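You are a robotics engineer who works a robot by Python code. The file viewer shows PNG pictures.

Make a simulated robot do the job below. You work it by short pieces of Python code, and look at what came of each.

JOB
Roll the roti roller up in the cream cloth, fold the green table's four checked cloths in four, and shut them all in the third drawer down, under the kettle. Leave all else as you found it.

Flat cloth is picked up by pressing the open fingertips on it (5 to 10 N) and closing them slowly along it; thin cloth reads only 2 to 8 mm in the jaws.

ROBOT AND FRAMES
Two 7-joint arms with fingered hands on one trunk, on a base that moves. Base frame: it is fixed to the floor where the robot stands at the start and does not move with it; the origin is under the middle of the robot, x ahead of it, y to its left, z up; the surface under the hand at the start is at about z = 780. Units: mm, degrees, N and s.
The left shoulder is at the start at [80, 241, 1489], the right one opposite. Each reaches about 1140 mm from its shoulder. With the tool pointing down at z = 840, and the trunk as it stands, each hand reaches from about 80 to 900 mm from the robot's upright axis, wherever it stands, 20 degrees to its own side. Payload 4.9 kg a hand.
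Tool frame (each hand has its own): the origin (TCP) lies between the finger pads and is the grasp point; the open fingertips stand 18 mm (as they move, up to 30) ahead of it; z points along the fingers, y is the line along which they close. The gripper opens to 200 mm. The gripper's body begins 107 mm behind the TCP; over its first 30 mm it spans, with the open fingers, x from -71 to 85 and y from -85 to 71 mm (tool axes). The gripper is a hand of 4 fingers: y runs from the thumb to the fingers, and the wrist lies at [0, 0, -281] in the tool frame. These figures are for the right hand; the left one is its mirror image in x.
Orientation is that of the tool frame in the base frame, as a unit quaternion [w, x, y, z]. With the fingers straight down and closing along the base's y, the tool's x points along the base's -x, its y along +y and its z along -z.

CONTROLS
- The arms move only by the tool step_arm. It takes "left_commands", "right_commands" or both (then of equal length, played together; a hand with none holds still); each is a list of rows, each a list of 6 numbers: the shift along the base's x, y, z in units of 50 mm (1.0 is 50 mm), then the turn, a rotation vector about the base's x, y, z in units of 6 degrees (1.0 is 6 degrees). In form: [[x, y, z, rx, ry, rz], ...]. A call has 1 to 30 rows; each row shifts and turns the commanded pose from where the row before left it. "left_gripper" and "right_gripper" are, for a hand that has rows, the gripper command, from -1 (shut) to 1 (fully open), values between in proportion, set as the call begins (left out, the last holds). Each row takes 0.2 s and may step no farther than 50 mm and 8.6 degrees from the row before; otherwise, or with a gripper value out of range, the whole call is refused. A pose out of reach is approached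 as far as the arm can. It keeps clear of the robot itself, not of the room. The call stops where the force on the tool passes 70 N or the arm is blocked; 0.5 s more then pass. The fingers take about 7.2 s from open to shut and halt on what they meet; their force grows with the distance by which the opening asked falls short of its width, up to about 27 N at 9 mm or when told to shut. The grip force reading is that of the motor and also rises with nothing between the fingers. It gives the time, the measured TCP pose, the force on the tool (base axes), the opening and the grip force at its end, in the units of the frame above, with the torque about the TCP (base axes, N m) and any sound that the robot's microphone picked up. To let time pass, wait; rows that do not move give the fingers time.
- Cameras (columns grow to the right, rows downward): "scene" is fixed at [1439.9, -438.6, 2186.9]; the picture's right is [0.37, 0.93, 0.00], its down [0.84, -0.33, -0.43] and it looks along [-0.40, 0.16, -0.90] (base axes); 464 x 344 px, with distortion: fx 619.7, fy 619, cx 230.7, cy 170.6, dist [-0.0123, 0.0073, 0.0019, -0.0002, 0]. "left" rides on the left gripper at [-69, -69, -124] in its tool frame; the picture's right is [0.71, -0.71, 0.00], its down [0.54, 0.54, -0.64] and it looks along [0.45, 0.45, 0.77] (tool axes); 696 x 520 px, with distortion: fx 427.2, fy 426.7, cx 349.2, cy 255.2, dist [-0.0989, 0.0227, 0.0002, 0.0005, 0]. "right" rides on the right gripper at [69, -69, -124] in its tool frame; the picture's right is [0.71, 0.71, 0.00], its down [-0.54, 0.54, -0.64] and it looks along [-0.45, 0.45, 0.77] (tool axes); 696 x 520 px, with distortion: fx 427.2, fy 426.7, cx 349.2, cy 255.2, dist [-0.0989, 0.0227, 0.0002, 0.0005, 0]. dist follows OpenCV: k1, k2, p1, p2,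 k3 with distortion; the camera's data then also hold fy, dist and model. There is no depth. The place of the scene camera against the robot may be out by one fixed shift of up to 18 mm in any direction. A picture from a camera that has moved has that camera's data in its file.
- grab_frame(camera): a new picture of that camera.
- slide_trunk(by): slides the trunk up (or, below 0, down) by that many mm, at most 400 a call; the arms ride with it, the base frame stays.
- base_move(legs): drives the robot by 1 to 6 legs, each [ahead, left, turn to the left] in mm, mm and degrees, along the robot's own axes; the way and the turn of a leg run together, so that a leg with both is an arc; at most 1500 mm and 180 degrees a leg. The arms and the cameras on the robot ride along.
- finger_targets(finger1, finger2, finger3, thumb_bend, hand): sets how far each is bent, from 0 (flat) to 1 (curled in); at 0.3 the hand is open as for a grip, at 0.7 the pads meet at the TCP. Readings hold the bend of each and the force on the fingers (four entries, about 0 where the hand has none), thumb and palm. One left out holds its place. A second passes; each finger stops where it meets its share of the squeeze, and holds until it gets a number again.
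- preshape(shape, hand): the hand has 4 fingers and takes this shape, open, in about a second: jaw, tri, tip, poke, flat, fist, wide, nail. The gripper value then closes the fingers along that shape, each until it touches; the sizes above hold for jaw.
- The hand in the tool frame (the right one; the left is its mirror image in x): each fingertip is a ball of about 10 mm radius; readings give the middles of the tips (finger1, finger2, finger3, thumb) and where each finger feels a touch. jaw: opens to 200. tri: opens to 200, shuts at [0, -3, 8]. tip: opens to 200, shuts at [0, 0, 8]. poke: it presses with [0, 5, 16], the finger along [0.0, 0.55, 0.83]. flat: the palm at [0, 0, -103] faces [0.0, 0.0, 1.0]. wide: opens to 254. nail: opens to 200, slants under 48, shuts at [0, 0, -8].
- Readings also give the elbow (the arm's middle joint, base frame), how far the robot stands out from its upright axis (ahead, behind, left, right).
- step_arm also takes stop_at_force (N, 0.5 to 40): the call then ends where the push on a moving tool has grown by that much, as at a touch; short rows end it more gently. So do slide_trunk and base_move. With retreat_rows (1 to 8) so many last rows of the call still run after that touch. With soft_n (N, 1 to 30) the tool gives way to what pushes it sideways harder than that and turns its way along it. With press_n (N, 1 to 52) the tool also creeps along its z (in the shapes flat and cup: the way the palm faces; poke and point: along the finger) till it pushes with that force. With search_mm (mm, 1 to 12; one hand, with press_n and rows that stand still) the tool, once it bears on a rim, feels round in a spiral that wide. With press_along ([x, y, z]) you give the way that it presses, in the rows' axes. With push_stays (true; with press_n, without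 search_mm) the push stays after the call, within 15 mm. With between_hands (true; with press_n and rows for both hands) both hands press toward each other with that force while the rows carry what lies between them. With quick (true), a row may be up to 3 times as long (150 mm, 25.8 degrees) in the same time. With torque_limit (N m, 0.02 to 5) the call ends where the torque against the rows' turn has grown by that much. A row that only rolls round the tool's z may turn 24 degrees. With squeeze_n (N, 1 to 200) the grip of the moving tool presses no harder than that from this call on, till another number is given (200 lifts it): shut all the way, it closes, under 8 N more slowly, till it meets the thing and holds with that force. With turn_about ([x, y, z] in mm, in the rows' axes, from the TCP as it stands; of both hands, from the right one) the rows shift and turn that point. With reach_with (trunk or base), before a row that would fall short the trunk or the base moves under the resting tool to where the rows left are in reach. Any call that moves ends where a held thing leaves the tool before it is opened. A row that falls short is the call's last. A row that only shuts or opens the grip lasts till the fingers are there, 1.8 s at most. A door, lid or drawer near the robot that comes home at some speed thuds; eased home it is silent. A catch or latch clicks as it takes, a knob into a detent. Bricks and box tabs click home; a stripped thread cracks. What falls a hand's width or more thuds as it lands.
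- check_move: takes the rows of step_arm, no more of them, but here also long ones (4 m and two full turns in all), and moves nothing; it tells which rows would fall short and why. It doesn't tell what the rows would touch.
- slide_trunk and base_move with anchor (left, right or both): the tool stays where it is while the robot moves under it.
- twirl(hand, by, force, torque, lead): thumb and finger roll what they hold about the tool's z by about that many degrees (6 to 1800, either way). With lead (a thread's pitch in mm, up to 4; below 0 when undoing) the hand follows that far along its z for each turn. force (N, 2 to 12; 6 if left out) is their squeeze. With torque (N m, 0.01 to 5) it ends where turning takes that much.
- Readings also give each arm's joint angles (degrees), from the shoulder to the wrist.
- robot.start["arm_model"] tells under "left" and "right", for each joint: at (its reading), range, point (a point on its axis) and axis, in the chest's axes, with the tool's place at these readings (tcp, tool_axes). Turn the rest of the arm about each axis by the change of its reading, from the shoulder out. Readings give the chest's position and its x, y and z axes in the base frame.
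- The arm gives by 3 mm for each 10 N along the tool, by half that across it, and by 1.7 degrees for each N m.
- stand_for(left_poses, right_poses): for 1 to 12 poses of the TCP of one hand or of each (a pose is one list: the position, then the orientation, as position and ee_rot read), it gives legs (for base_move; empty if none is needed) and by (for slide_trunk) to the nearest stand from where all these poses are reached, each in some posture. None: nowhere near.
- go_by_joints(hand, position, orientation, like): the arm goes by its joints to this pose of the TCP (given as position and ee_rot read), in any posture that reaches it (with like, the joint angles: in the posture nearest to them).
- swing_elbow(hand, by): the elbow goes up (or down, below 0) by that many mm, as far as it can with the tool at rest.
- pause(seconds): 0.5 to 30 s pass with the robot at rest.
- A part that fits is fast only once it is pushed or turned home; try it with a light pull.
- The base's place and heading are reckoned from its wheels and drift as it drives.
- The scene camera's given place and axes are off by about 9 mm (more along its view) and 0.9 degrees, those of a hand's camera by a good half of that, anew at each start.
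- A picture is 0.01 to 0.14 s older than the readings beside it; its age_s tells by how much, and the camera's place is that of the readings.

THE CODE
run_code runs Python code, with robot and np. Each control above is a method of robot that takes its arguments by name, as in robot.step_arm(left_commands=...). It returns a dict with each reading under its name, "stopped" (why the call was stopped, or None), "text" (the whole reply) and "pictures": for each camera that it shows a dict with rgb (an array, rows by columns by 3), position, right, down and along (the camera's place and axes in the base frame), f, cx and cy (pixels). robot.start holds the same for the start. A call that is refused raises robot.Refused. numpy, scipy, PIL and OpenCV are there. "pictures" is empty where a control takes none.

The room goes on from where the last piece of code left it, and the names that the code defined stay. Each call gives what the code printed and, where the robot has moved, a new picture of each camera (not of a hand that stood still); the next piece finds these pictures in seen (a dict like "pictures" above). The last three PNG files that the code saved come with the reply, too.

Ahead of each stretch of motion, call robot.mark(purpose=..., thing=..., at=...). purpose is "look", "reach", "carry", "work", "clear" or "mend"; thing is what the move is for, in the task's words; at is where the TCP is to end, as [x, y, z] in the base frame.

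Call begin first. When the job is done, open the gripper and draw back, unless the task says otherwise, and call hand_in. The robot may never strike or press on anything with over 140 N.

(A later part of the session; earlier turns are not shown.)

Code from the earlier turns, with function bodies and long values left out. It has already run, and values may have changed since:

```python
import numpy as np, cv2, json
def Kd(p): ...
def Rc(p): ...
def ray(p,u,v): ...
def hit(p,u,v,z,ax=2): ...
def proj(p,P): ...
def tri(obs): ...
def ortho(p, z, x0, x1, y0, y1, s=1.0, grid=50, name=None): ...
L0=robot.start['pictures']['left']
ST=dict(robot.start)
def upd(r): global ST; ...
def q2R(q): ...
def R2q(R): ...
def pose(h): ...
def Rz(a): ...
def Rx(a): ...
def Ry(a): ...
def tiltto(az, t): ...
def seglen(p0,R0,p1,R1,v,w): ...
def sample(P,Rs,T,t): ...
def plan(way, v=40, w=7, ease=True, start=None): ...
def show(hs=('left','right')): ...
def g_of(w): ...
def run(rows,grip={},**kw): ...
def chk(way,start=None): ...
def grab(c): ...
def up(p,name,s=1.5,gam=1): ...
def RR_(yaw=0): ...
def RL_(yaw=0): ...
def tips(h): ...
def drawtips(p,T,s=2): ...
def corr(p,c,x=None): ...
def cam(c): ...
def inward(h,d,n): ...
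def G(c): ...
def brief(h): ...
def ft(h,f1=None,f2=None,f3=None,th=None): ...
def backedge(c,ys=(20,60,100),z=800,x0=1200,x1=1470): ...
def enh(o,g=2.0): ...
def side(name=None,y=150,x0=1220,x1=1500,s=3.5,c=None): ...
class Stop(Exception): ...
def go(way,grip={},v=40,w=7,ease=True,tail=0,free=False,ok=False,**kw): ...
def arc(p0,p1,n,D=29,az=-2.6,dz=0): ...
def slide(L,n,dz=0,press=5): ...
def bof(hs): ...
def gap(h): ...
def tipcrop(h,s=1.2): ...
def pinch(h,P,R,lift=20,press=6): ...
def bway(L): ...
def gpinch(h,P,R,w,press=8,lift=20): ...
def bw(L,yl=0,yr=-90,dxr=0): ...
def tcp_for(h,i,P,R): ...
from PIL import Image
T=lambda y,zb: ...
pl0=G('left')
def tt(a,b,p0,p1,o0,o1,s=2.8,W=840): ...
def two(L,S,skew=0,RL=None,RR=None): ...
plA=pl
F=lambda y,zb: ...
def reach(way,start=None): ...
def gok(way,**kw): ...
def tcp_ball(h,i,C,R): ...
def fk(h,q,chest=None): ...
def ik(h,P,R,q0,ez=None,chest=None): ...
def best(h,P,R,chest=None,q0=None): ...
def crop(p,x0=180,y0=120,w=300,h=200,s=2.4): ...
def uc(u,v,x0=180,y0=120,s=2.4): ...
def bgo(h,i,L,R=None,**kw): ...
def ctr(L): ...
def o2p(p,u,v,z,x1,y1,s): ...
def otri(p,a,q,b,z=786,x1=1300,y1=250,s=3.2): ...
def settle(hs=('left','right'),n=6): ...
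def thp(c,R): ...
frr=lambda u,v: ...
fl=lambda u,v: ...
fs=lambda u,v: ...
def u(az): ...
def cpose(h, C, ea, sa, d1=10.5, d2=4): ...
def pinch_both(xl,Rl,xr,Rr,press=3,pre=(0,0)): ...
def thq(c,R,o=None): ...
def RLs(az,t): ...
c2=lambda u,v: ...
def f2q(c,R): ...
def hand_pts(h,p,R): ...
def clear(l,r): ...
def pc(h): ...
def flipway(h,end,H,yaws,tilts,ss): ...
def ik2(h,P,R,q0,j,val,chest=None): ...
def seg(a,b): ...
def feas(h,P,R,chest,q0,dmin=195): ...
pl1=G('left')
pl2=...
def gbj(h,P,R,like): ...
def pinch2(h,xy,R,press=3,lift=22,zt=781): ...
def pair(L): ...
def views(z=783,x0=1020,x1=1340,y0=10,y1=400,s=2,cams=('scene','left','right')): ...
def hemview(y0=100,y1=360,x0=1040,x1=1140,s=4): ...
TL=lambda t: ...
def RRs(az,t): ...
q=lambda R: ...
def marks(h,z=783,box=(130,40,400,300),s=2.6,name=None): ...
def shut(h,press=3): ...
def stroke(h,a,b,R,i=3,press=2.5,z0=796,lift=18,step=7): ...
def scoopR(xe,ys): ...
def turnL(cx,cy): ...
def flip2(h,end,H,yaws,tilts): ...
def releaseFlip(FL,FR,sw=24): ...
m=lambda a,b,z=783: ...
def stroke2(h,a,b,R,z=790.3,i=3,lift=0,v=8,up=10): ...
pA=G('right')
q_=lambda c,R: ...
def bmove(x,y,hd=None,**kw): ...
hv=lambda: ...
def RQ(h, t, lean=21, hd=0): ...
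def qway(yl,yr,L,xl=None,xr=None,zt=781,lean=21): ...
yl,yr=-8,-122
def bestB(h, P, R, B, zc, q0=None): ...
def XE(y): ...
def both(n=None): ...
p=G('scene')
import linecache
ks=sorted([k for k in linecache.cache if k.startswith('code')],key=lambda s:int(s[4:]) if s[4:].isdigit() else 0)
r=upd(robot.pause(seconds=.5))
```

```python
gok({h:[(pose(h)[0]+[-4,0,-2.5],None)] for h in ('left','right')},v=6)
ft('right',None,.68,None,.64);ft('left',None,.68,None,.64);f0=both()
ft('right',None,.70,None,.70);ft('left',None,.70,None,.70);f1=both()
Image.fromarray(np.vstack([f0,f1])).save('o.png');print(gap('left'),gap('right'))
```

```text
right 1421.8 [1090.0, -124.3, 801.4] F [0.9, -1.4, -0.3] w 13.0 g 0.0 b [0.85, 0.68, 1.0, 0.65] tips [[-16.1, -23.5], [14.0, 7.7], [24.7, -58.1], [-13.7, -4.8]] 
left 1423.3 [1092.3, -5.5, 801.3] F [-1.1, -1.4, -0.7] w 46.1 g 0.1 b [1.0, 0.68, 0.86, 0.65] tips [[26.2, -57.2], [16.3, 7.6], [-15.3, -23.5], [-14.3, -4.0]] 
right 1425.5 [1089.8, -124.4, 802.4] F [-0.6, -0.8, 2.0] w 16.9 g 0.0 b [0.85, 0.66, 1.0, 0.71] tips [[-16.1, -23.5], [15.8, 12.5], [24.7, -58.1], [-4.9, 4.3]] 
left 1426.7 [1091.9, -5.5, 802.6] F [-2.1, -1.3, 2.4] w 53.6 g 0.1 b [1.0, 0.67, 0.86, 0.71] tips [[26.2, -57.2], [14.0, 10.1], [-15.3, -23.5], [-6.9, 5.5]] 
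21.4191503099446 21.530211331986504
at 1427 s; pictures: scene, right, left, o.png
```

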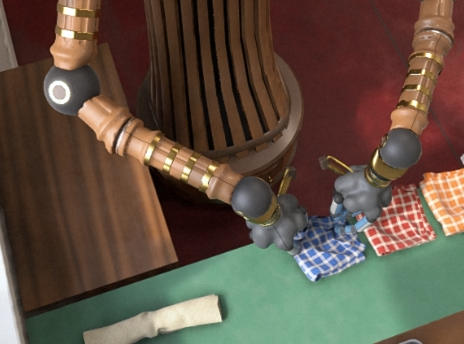

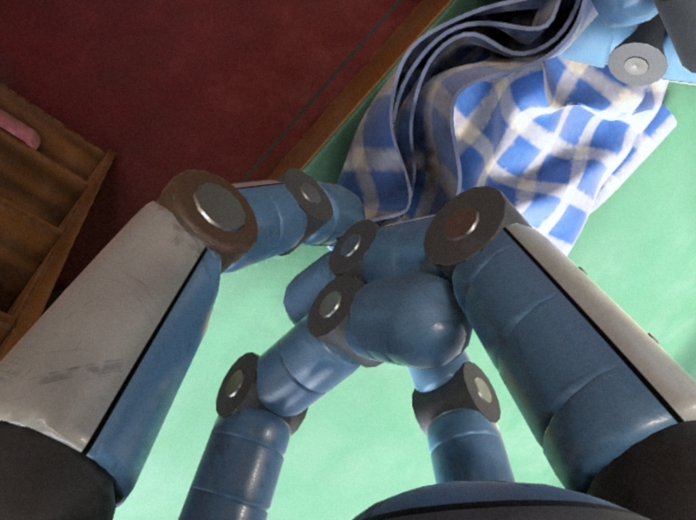

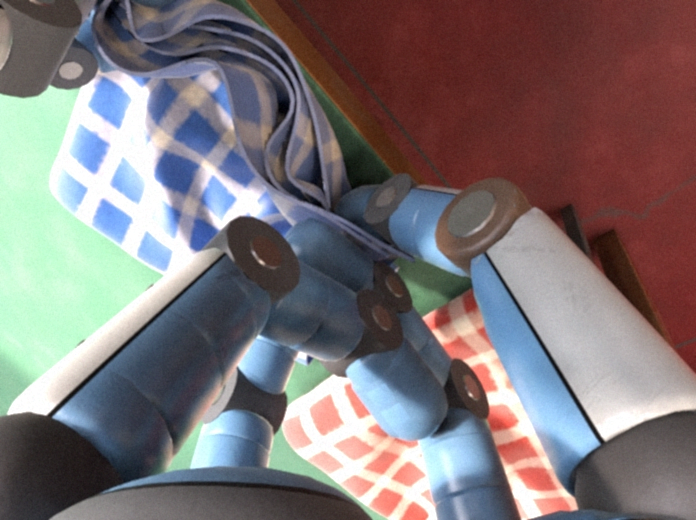

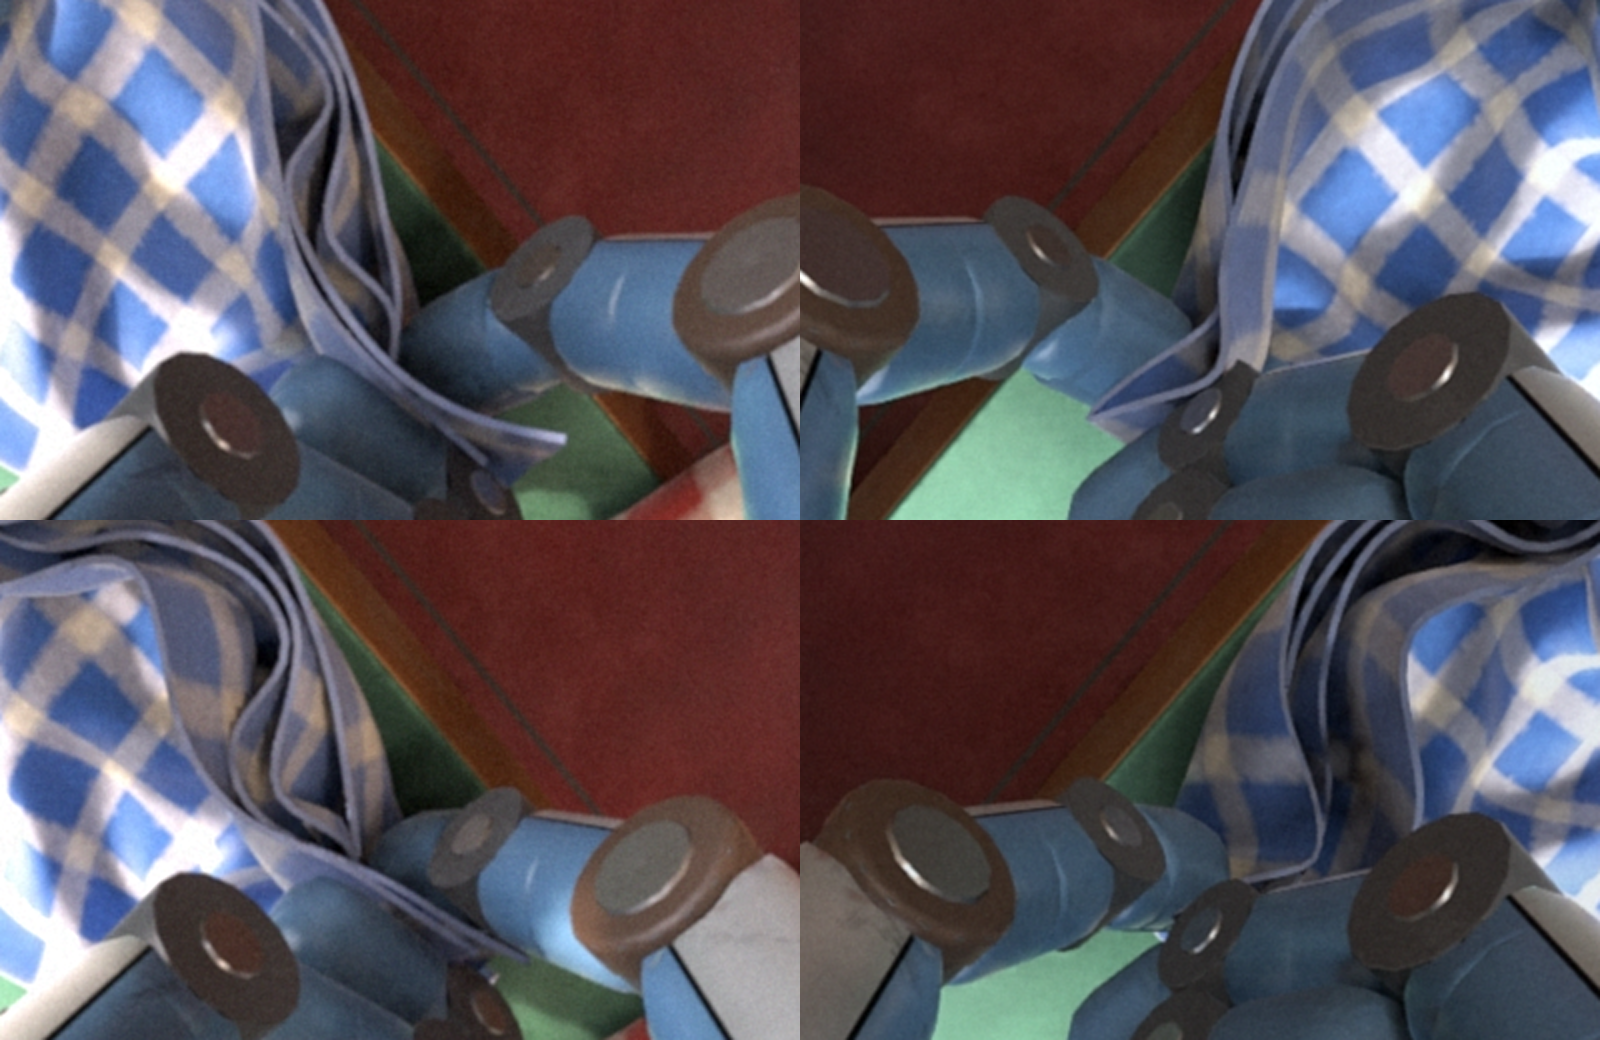

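```python
ft('right',None,.77,None,.75);ft('left',None,.77,None,.75);print(gap('left'),gap('right'),ST['left_finger forces'],ST['right_finger forces'])
robot.mark(purpose='carry',thing='blue checked cloth',at=[1095,0,840])
gok({'left':[(pose('left')[0]+[0,3,14],RQ('left',10)),(pose('left')[0]+[6,5,36],RQ('left',14))],'right':[(pose('right')[0]+[0,-3,14],RQ('right',10)),(pose('right')[0]+[6,-5,36],RQ('right',14))]},v=10,w=5)
brief('left');brief('right');print(gap('left'),gap('right'),ST['left_finger forces'],ST['right_finger forces'])
Image.fromarray(both()).save('o.png')
```

```text
right 1427.8 [1089.7, -124.3, 802.1] F [-0.2, -0.6, 1.5] w 16.6 g 0.1 b [0.85, 0.66, 1.0, 0.72] tips [[-16.1, -23.5], [16.5, 10.2], [24.7, -58.1], [-3.1, 3.3]] 
left 1428.6 [1092.0, -5.7, 801.9] F [-1.5, -1.6, 1.2] w 52.2 g 0.1 b [1.0, 0.68, 0.86, 0.7] tips [[26.2, -57.2], [14.4, 9.4], [-15.3, -23.5], [-5.0, 4.1]] 
20.111936754077167 20.781241541351665 [0.0, 0.0, 0.0, 0.0, 0.0, 0.0] [0.0, 0.0, 0.0, 0.1, 0.1, 0.0]
left 1430.1 [1098.3, -0.7, 837.2] F [-0.3, 0.4, -2.1] w 52.2 g 0.1 b [1.0, 0.67, 0.86, 0.71] tips [[26.2, -57.2], [15.4, 9.8], [-15.3, -23.5], [-5.0, 4.1]] 
right 1430.1 [1095.6, -129.2, 837.2] F [-0.7, -0.4, -1.9] w 16.6 g 0.1 b [0.85, 0.66, 1.0, 0.73] tips [[-16.1, -23.5], [16.5, 10.2], [24.7, -58.1], [-3.1, 3.3]] 
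21.19646196892302 20.781241541351665 [0.1, 0.0, 0.1, 0.1, 0.1, 0.0] [0.1, 0.0, 0.0, 0.0, 0.1, 0.0]
at 1430 s; pictures: scene, right, left, o.png
```

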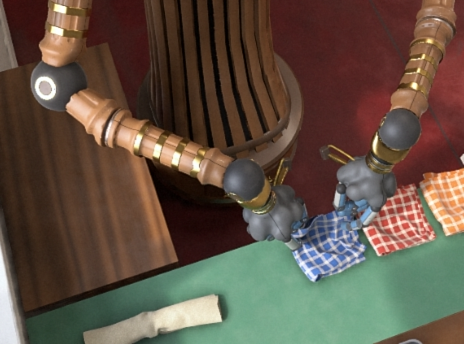

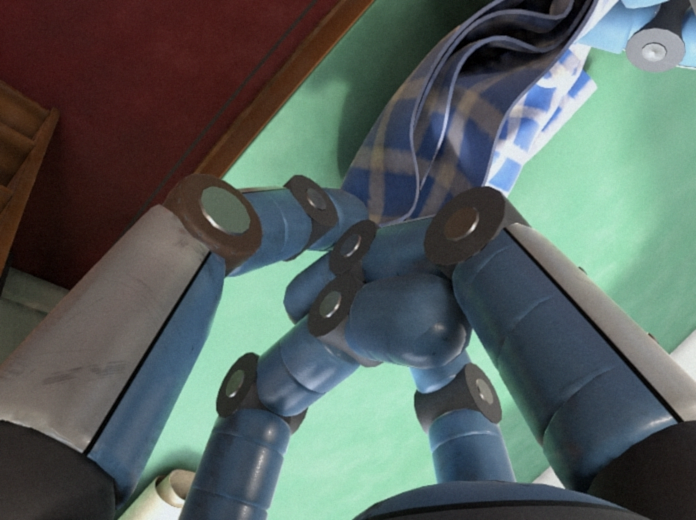

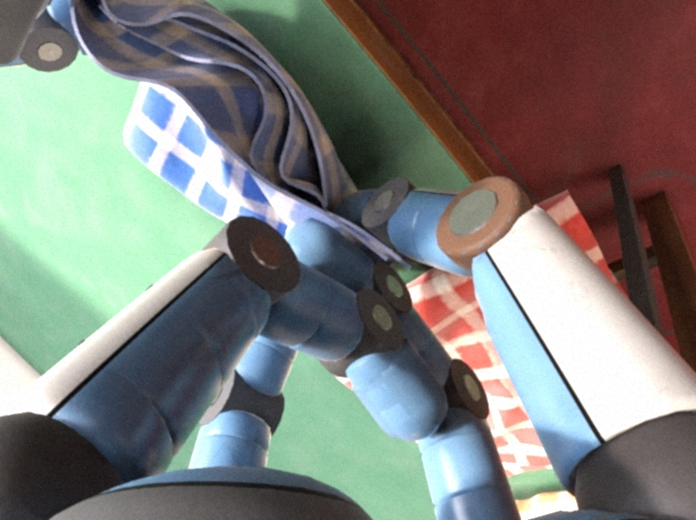

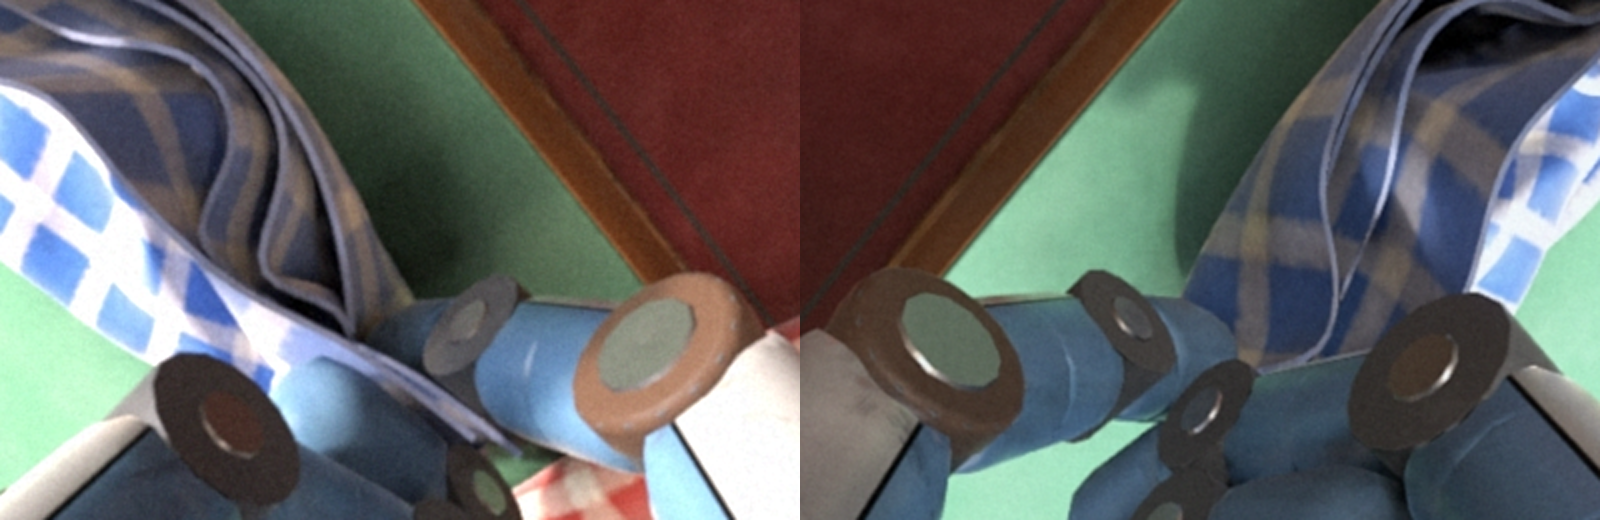

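```python
robot.mark(purpose='carry',thing='blue checked cloth',at=[1150,2,1000])
W={'left':[((1118,1,890),RQ('left',14)),((1142,2,945),RQ('left',12)),((1150,2,1000),RQ('left',10))],'right':[((1116,-132,890),RQ('right',14)),((1140,-133,945),RQ('right',12)),((1148,-133,1000),RQ('right',10))]}
gok(W,v=18,w=5)
brief('left');brief('right');print(gap('left'),gap('right'))
p=G('scene');Image.fromarray(cv2.resize(p['rgb'],None,fx=3,fy=3,interpolation=cv2.INTER_CUBIC)).save('s.png')
Image.fromarray(both()).save('o.png')
```

```text
left 1432.7 [1150.2, 2.0, 1000.4] F [-0.7, -0.9, -2.6] w 52.6 g 0.1 b [1.0, 0.67, 0.86, 0.71] tips [[26.2, -57.2], [15.4, 9.8], [-15.3, -23.5], [-5.0, 4.1]] 
right 1432.7 [1148.2, -132.5, 1000.7] F [-1.0, -1.5, -1.7] w 16.6 g 0.0 b [0.85, 0.66, 1.0, 0.73] tips [[-16.1, -23.5], [16.5, 10.2], [24.7, -58.1], [-3.1, 3.3]] 
21.19646196892302 20.781241541351665
at 1433 s; pictures: scene, right, left, s.png, o.png
```

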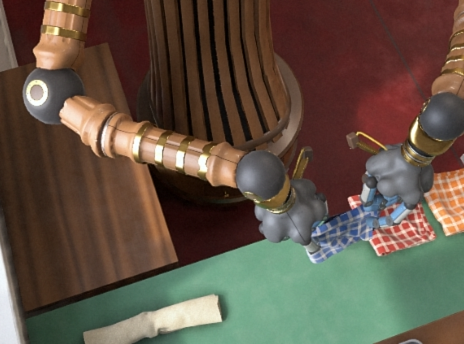

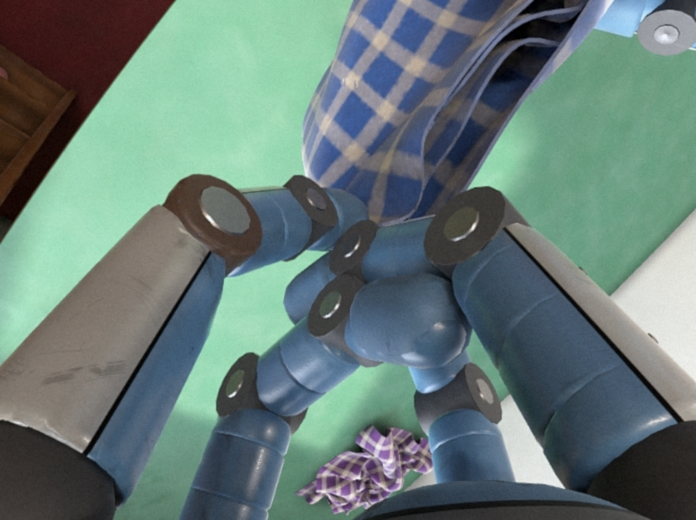

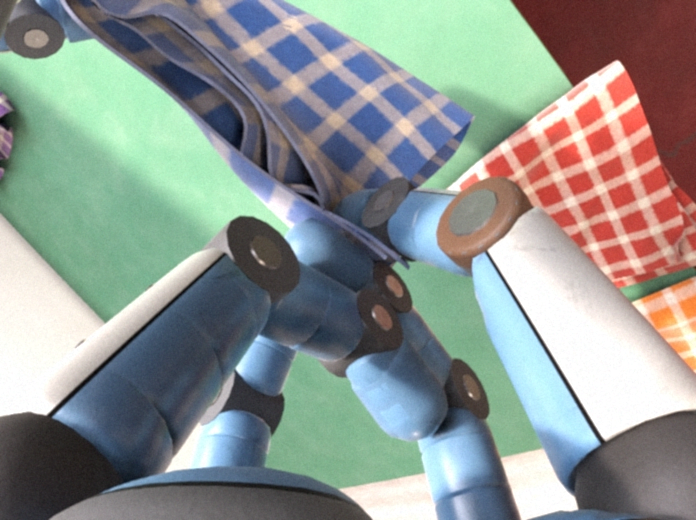

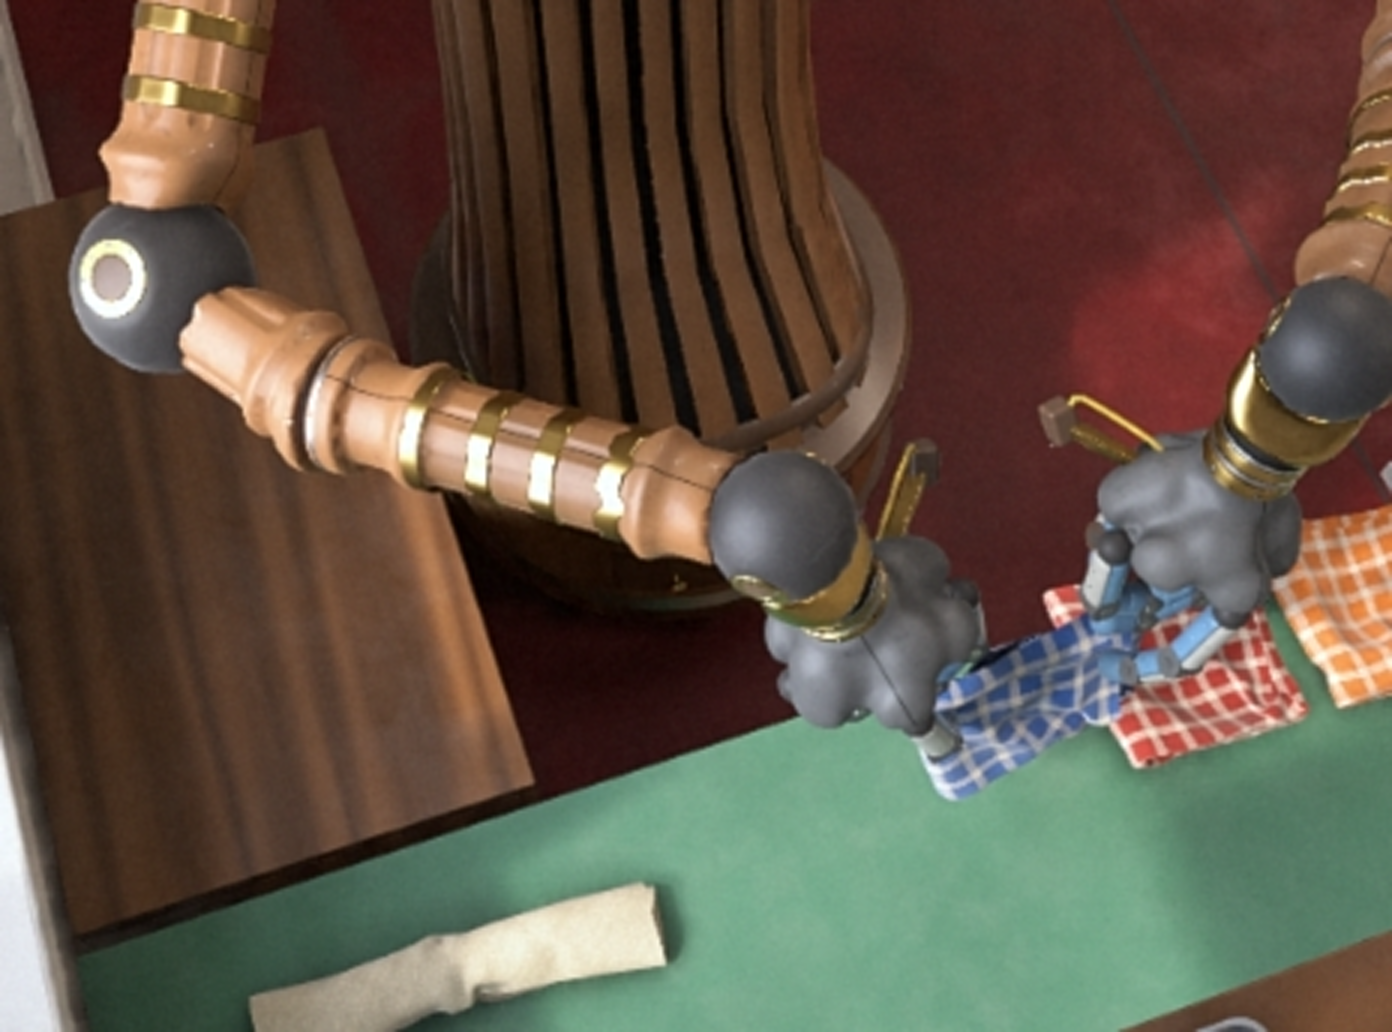

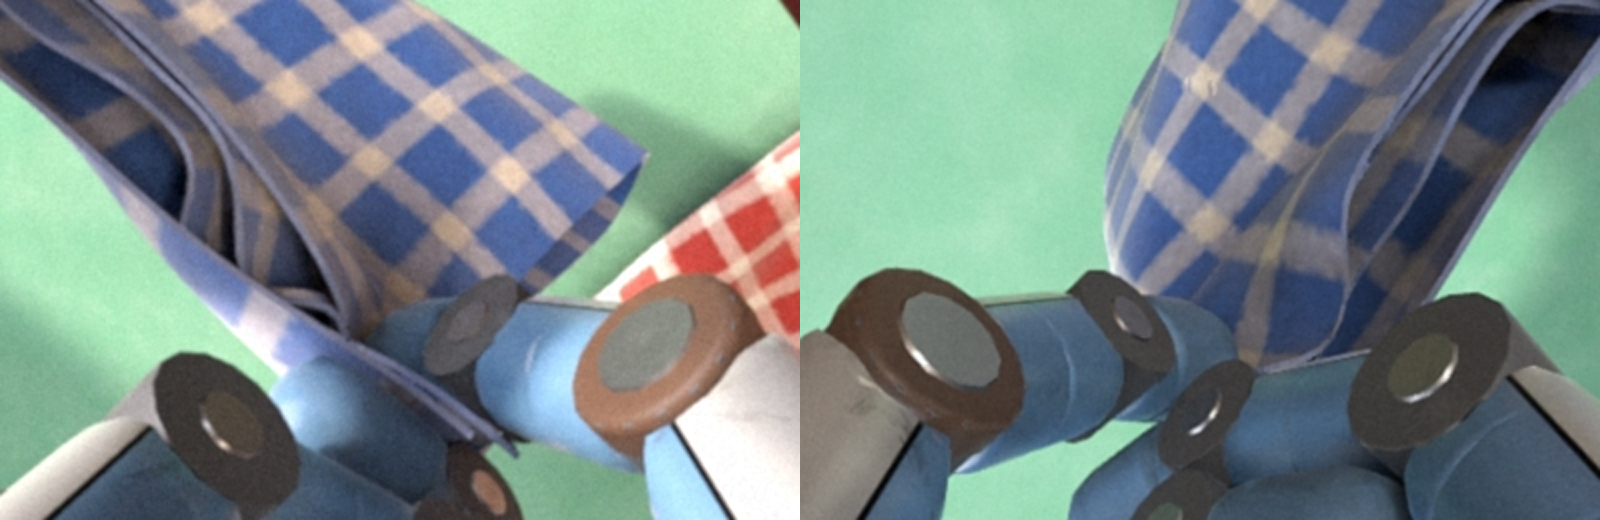

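```python
import re
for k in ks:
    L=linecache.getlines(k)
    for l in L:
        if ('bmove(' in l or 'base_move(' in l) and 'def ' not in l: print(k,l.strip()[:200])
import os
print(sorted(os.listdir('.'))[:80])
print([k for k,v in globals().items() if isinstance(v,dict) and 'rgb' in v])
```

```text
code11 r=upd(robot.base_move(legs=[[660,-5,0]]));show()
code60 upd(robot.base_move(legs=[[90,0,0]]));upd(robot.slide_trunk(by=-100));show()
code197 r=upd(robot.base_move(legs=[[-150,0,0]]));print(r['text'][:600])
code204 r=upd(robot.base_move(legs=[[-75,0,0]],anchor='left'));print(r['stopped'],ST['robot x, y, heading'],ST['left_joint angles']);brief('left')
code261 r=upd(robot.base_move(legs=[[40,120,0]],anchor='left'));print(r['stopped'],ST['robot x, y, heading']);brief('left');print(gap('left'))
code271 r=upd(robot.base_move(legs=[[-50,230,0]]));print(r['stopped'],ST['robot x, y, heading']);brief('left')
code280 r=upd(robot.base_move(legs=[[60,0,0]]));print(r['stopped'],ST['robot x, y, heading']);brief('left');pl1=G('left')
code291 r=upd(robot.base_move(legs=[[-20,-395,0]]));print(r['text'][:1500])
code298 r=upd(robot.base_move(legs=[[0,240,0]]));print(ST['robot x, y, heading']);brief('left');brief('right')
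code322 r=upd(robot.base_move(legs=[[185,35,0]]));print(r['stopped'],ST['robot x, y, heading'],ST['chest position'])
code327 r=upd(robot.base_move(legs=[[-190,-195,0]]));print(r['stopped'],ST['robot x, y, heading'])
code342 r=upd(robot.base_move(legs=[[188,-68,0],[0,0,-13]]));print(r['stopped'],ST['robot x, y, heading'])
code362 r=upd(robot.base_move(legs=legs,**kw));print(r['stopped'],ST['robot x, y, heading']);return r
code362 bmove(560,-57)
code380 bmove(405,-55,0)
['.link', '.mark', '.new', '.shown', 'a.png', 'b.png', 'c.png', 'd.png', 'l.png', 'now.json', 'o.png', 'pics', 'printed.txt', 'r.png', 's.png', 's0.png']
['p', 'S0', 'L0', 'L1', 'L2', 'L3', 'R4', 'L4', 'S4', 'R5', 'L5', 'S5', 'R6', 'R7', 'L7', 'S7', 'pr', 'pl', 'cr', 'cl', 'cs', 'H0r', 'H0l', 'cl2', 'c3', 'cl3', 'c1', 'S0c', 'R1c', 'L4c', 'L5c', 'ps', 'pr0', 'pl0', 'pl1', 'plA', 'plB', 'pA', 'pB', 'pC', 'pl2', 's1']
at 1433 s; pictures: none, as the robot has not moved
```

```python
ims=[pl0['rgb'],pl1['rgb'],pl2['rgb'],plA['rgb'],pA['rgb'],L0['rgb']]
for n,p_ in zip('pl0 pl1 pl2 plA pA L0'.split(),[pl0,pl1,pl2,plA,pA,L0]): print(n,np.round(p_['position']),np.round(p_['along'],2))
Image.fromarray(np.vstack([np.hstack(ims[:3]),np.hstack(ims[3:])])).save('a.png')
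Image.fromarray(np.hstack([ortho(p_,760,900,1400,250,800,1.3) for p_ in (pl1,pl2)])).save('b.png')
```

```text
pl0 [1190. -170.  929.] [ 0.5 -0.5 -0.8]
pl1 [1123.  310. 1108.] [ 0.2  0.6 -0.7]
pl2 [1158.  390.  983.] [-0.4  0.5 -0.8]
plA [1163.   50.  926.] [ 0.5 -0.4 -0.7]
pA [1453. -309.  944.] [ 0.6  0.2 -0.8]
L0 [ 737.   47. 1064.] [-0.5  0.5 -0.8]
at 1433 s; pictures: b.png
```

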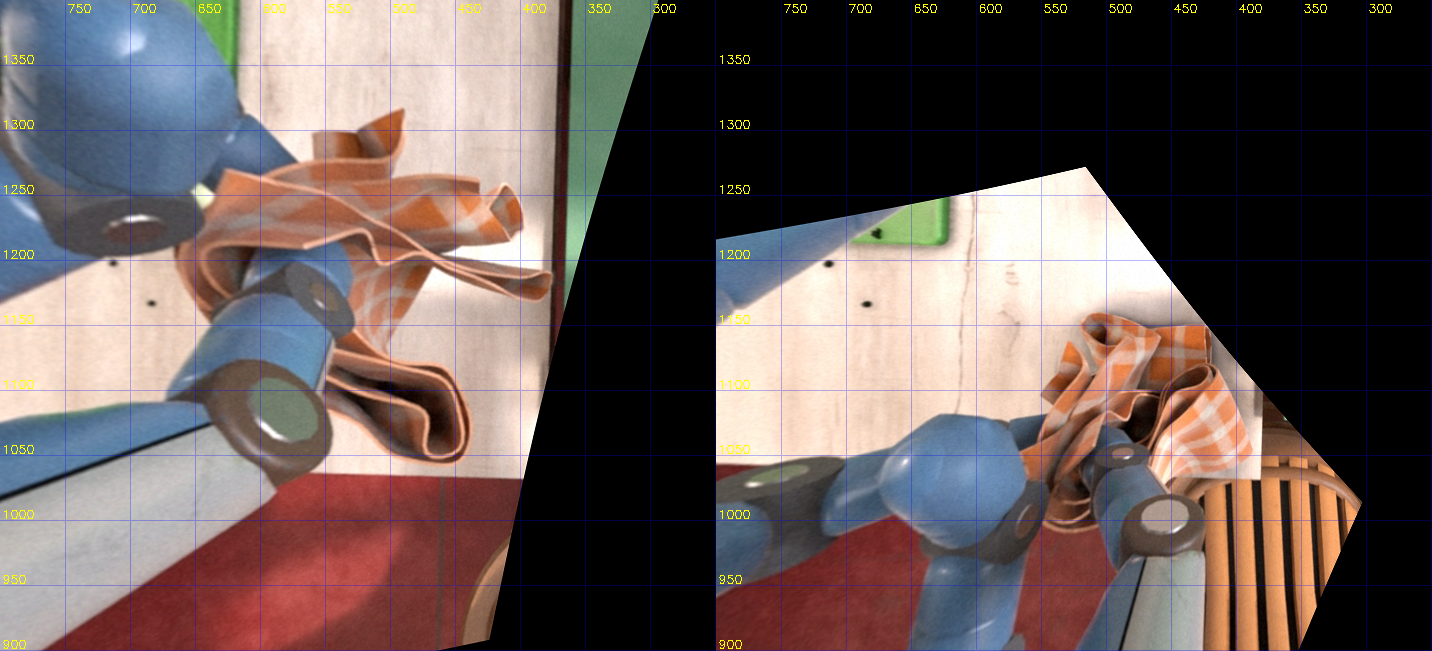

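```python
robot.mark(purpose='carry',thing='blue checked cloth',at=[1150,607,1000])
bmove(401,548);brief('left');brief('right');print(gap('left'),gap('right'))
P=views(z=760,x0=950,x1=1350,y0=300,y1=800,s=1.8,cams=('left','right'))
```

```text
None [390.1, 550.4, 0.9]
left 1436.6 [1142.1, 621.2, 999.8] F [-0.8, -1.1, -2.0] w 52.6 g 0.2 b [1.0, 0.67, 0.86, 0.71] tips [[26.2, -57.2], [15.4, 9.8], [-15.3, -23.5], [-5.0, 4.1]] 
right 1436.6 [1141.7, 486.1, 1000.7] F [-0.5, 0.5, -0.2] w 16.6 g 0.0 b [0.85, 0.66, 1.0, 0.73] tips [[-16.1, -23.5], [16.5, 10.2], [24.7, -58.1], [-3.1, 3.3]] 
21.19646196892302 20.781241541351665
at 1437 s; pictures: scene, right, left, l.png, r.png
```

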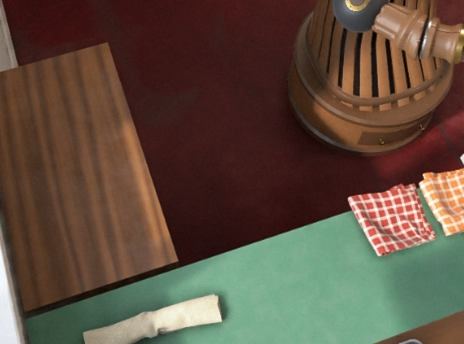

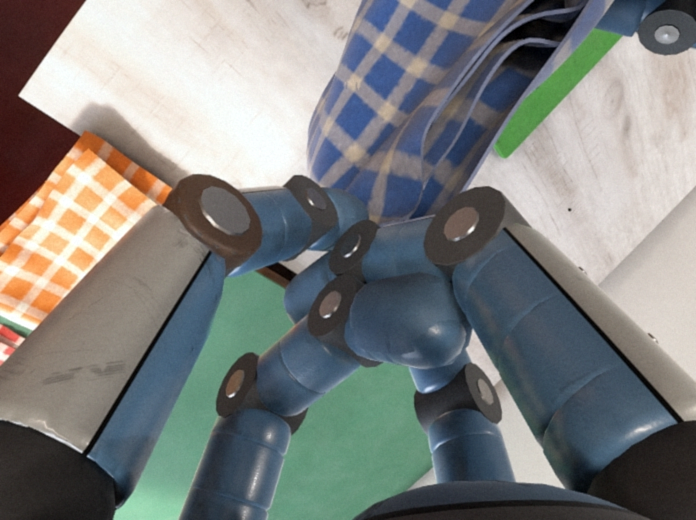

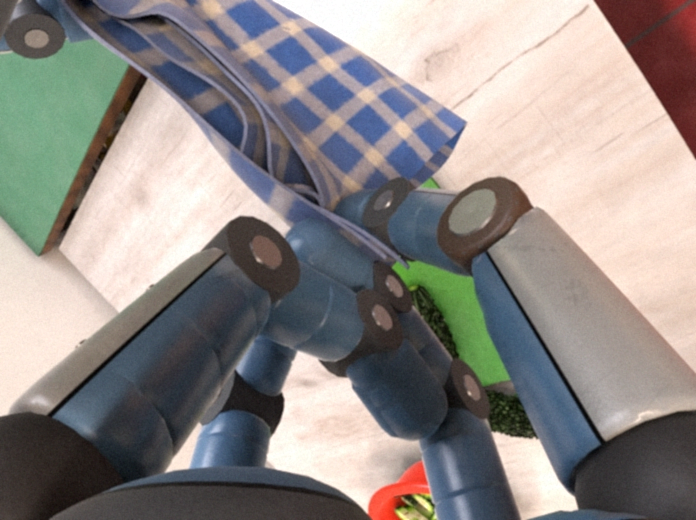

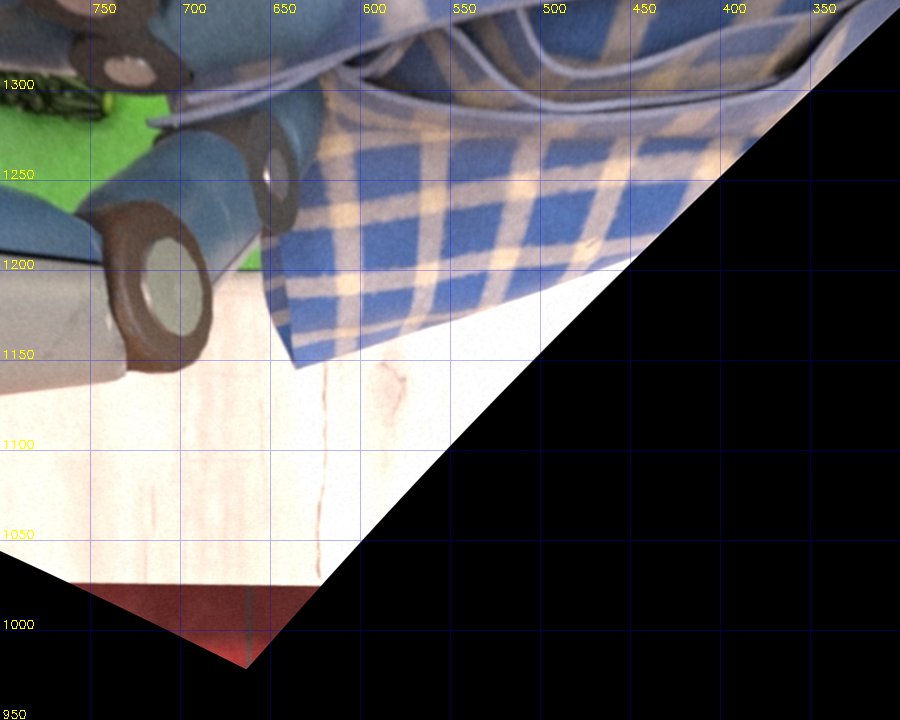

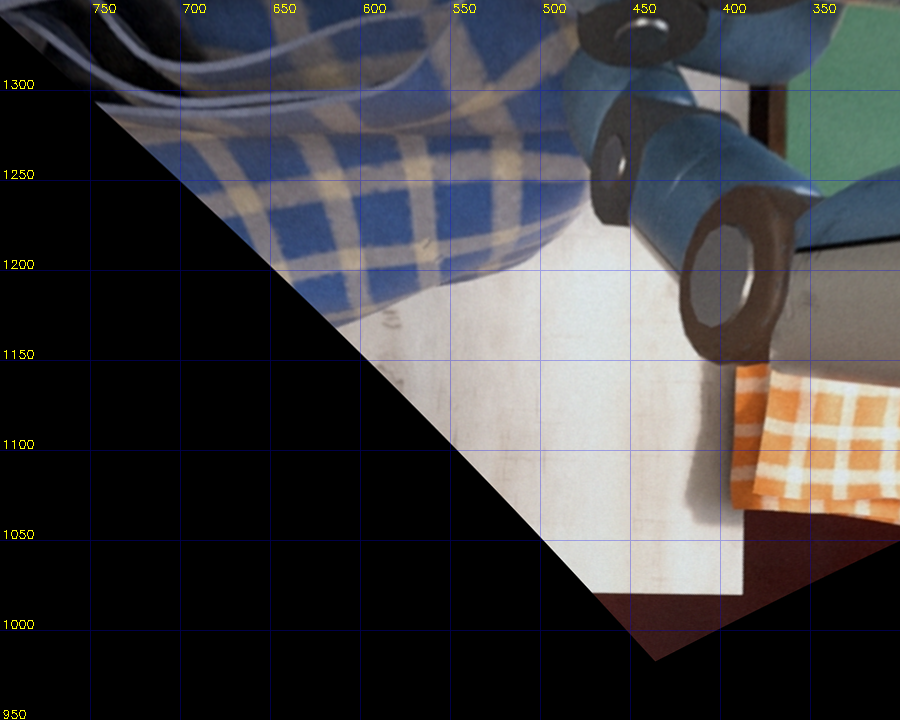

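```python
PO=np.array([0,5.,7])
def pway(yl,yr,L,lean=21):
    return {h:[thq((x,y,z),RQ(h,t,lean),PO) for x,z,t in L] for h,y in (('left',yl),('right',yr))}
robot.mark(purpose='carry',thing='blue checked cloth',at=[1010,608,775])
yl,yr=606,476
W=pway(yl,yr,[(1166,945,8),(1166,912,8),(1142,880,14),(1108,846,22),(1072,812,32),(1045,790,40)])
print([clear(a,b)[0] for a,b in zip(W['left'],W['right'])])
gok(W,v=14,w=5);brief('left');brief('right');print(gap('left'),gap('right'))
P=views(z=762,x0=980,x1=1230,y0=420,y1=680,s=3,cams=('left','right'))
```

```text
[73, 73, 73, 73, 73, 73]
left 1441.8 [1036.7, 606.8, 791.6] F [1.2, -1.0, -2.3] w 52.2 g 0.0 b [1.0, 0.67, 0.86, 0.71] tips [[26.2, -57.2], [15.4, 9.8], [-15.3, -23.5], [-5.0, 4.1]] 
right 1441.8 [1037.0, 471.1, 791.8] F [0.2, 0.0, -0.5] w 15.8 g 0.1 b [0.85, 0.66, 1.0, 0.73] tips [[-16.1, -23.5], [17.0, 10.8], [24.7, -58.1], [-2.6, 3.7]] 
21.19646196892302 20.858091954922436
at 1442 s; pictures: scene, right, left, l.png, r.png
```

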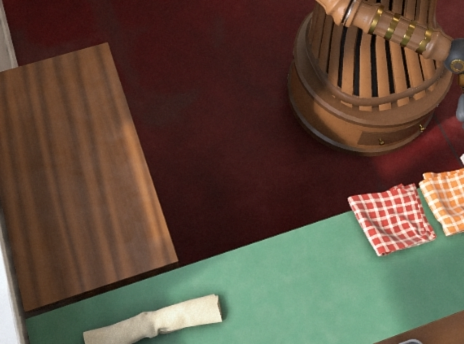

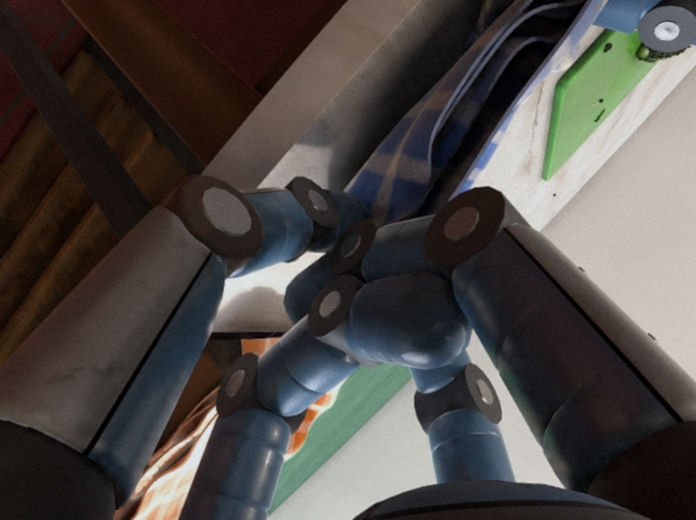

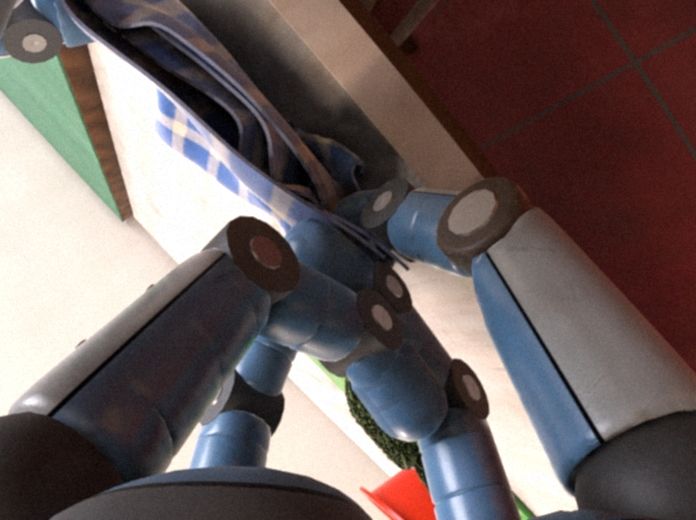

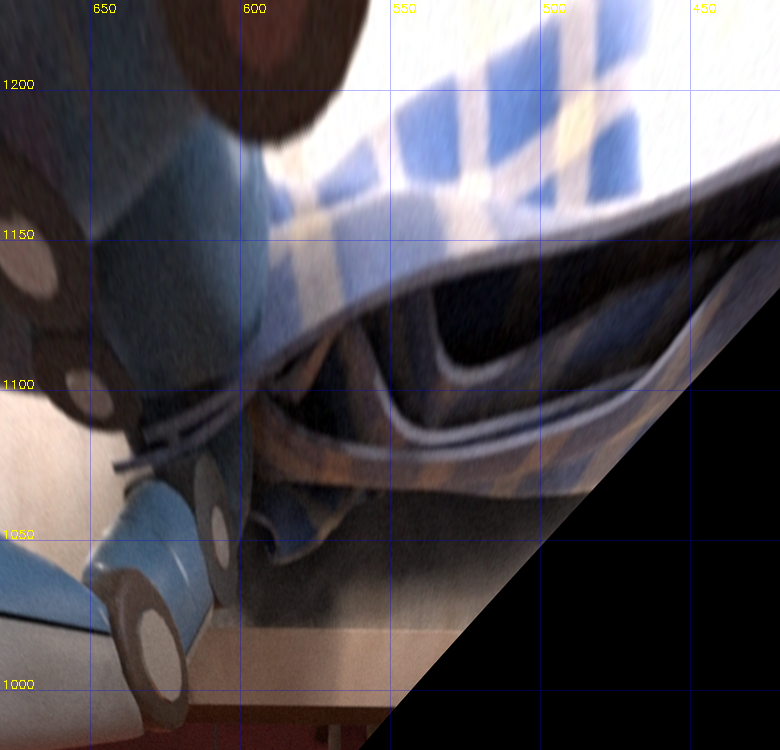

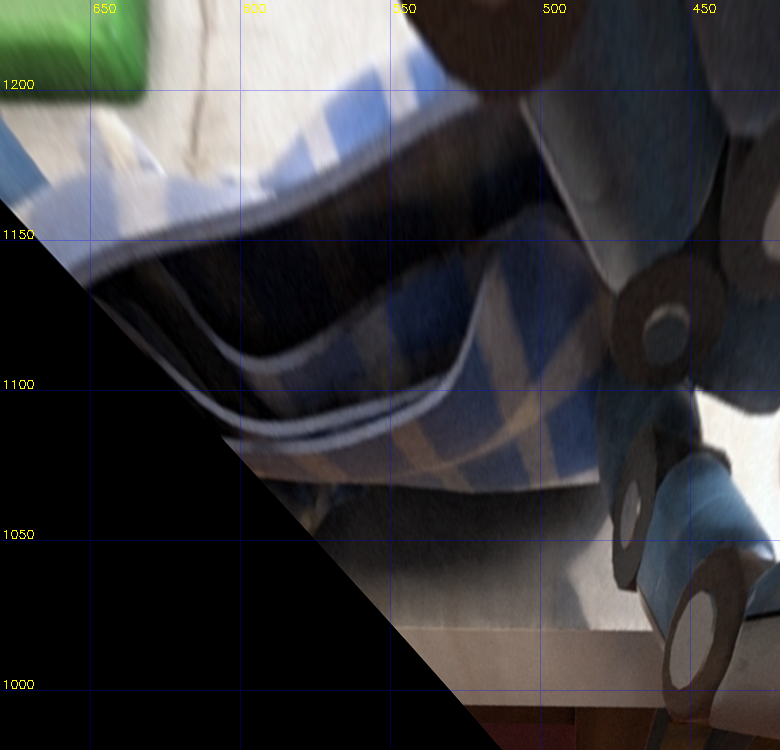

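```python
robot.mark(purpose='mend',thing='blue checked cloth',at=[1240,596,935])
yl,yr=596,464
W=pway(yl,yr,[(1085,850,28),(1140,925,14),(1200,938,8),(1245,930,6)])
gok(W,v=18,w=5);brief('left');brief('right');print(gap('left'),gap('right'))
pl=G('left');pr=G('right')
Image.fromarray(np.hstack([pl['rgb'],pr['rgb']])).resize((2088,780)).save('o.png')
```

```text
left 1446.3 [1240.0, 598.2, 937.0] F [-0.9, -0.2, -1.3] w 52.6 g 0.0 b [1.0, 0.67, 0.86, 0.71] tips [[26.2, -57.2], [15.4, 9.8], [-15.3, -23.5], [-5.0, 4.1]] 
right 1446.3 [1239.0, 461.7, 935.5] F [-1.7, 0.0, -0.9] w 16.2 g 0.0 b [0.85, 0.66, 1.0, 0.73] tips [[-16.1, -23.5], [16.6, 11.0], [24.7, -58.1], [-3.1, 3.5]] 
21.19646196892302 21.079611002103434
at 1447 s; pictures: scene, right, left
```

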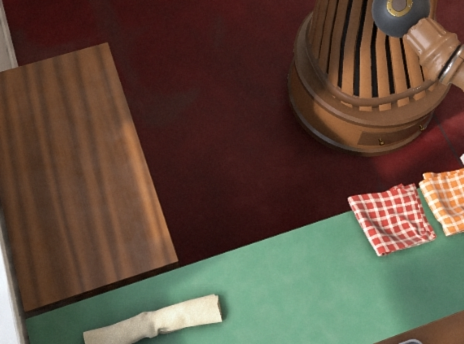

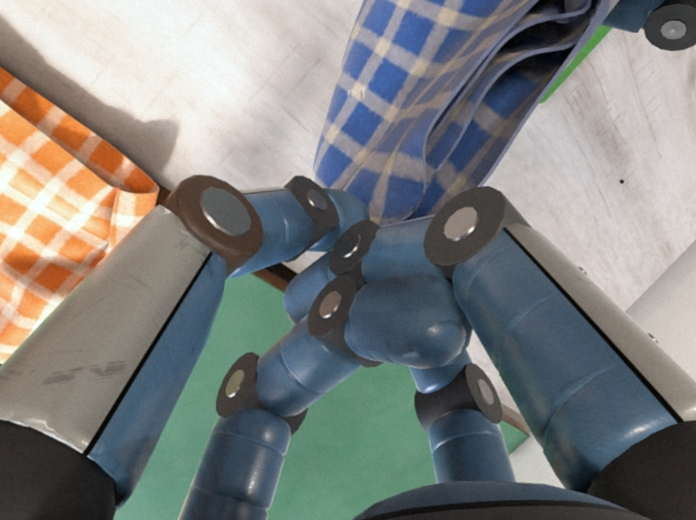

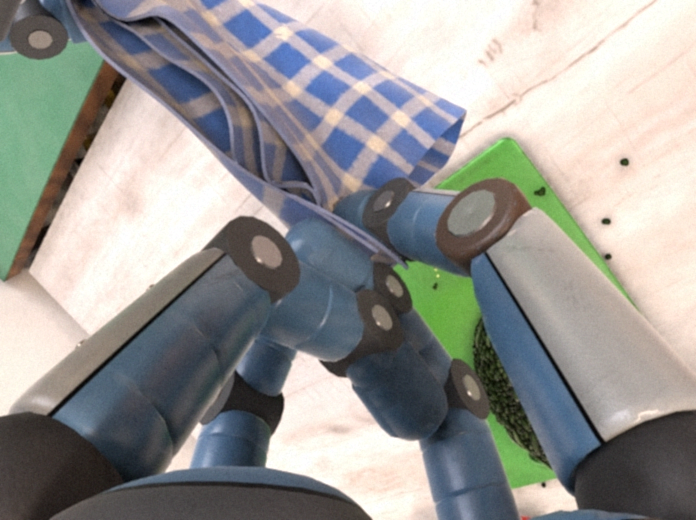

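```python
for z in (762,770,780,790,800):
    c=hit(pl,465,111,z);print(z,c.round(),np.linalg.norm(c-pc('left')).round())
print(pc('left'),pc('right'))
Image.fromarray(np.hstack([crop(pl,250,0,300,260,3),crop(pr,250,0,300,260,3)])).save('b.png')
```

```text
762 [1212.  600.  762.] 173.0
770 [1210.  600.  770.] 165.0
780 [1208.  599.  780.] 156.0
790 [1207.  598.  790.] 147.0
800 [1205.  598.  800.] 137.0
[1245.9  595.7  931.2] [1246.5  464.7  929.7]
at 1447 s; pictures: b.png
```

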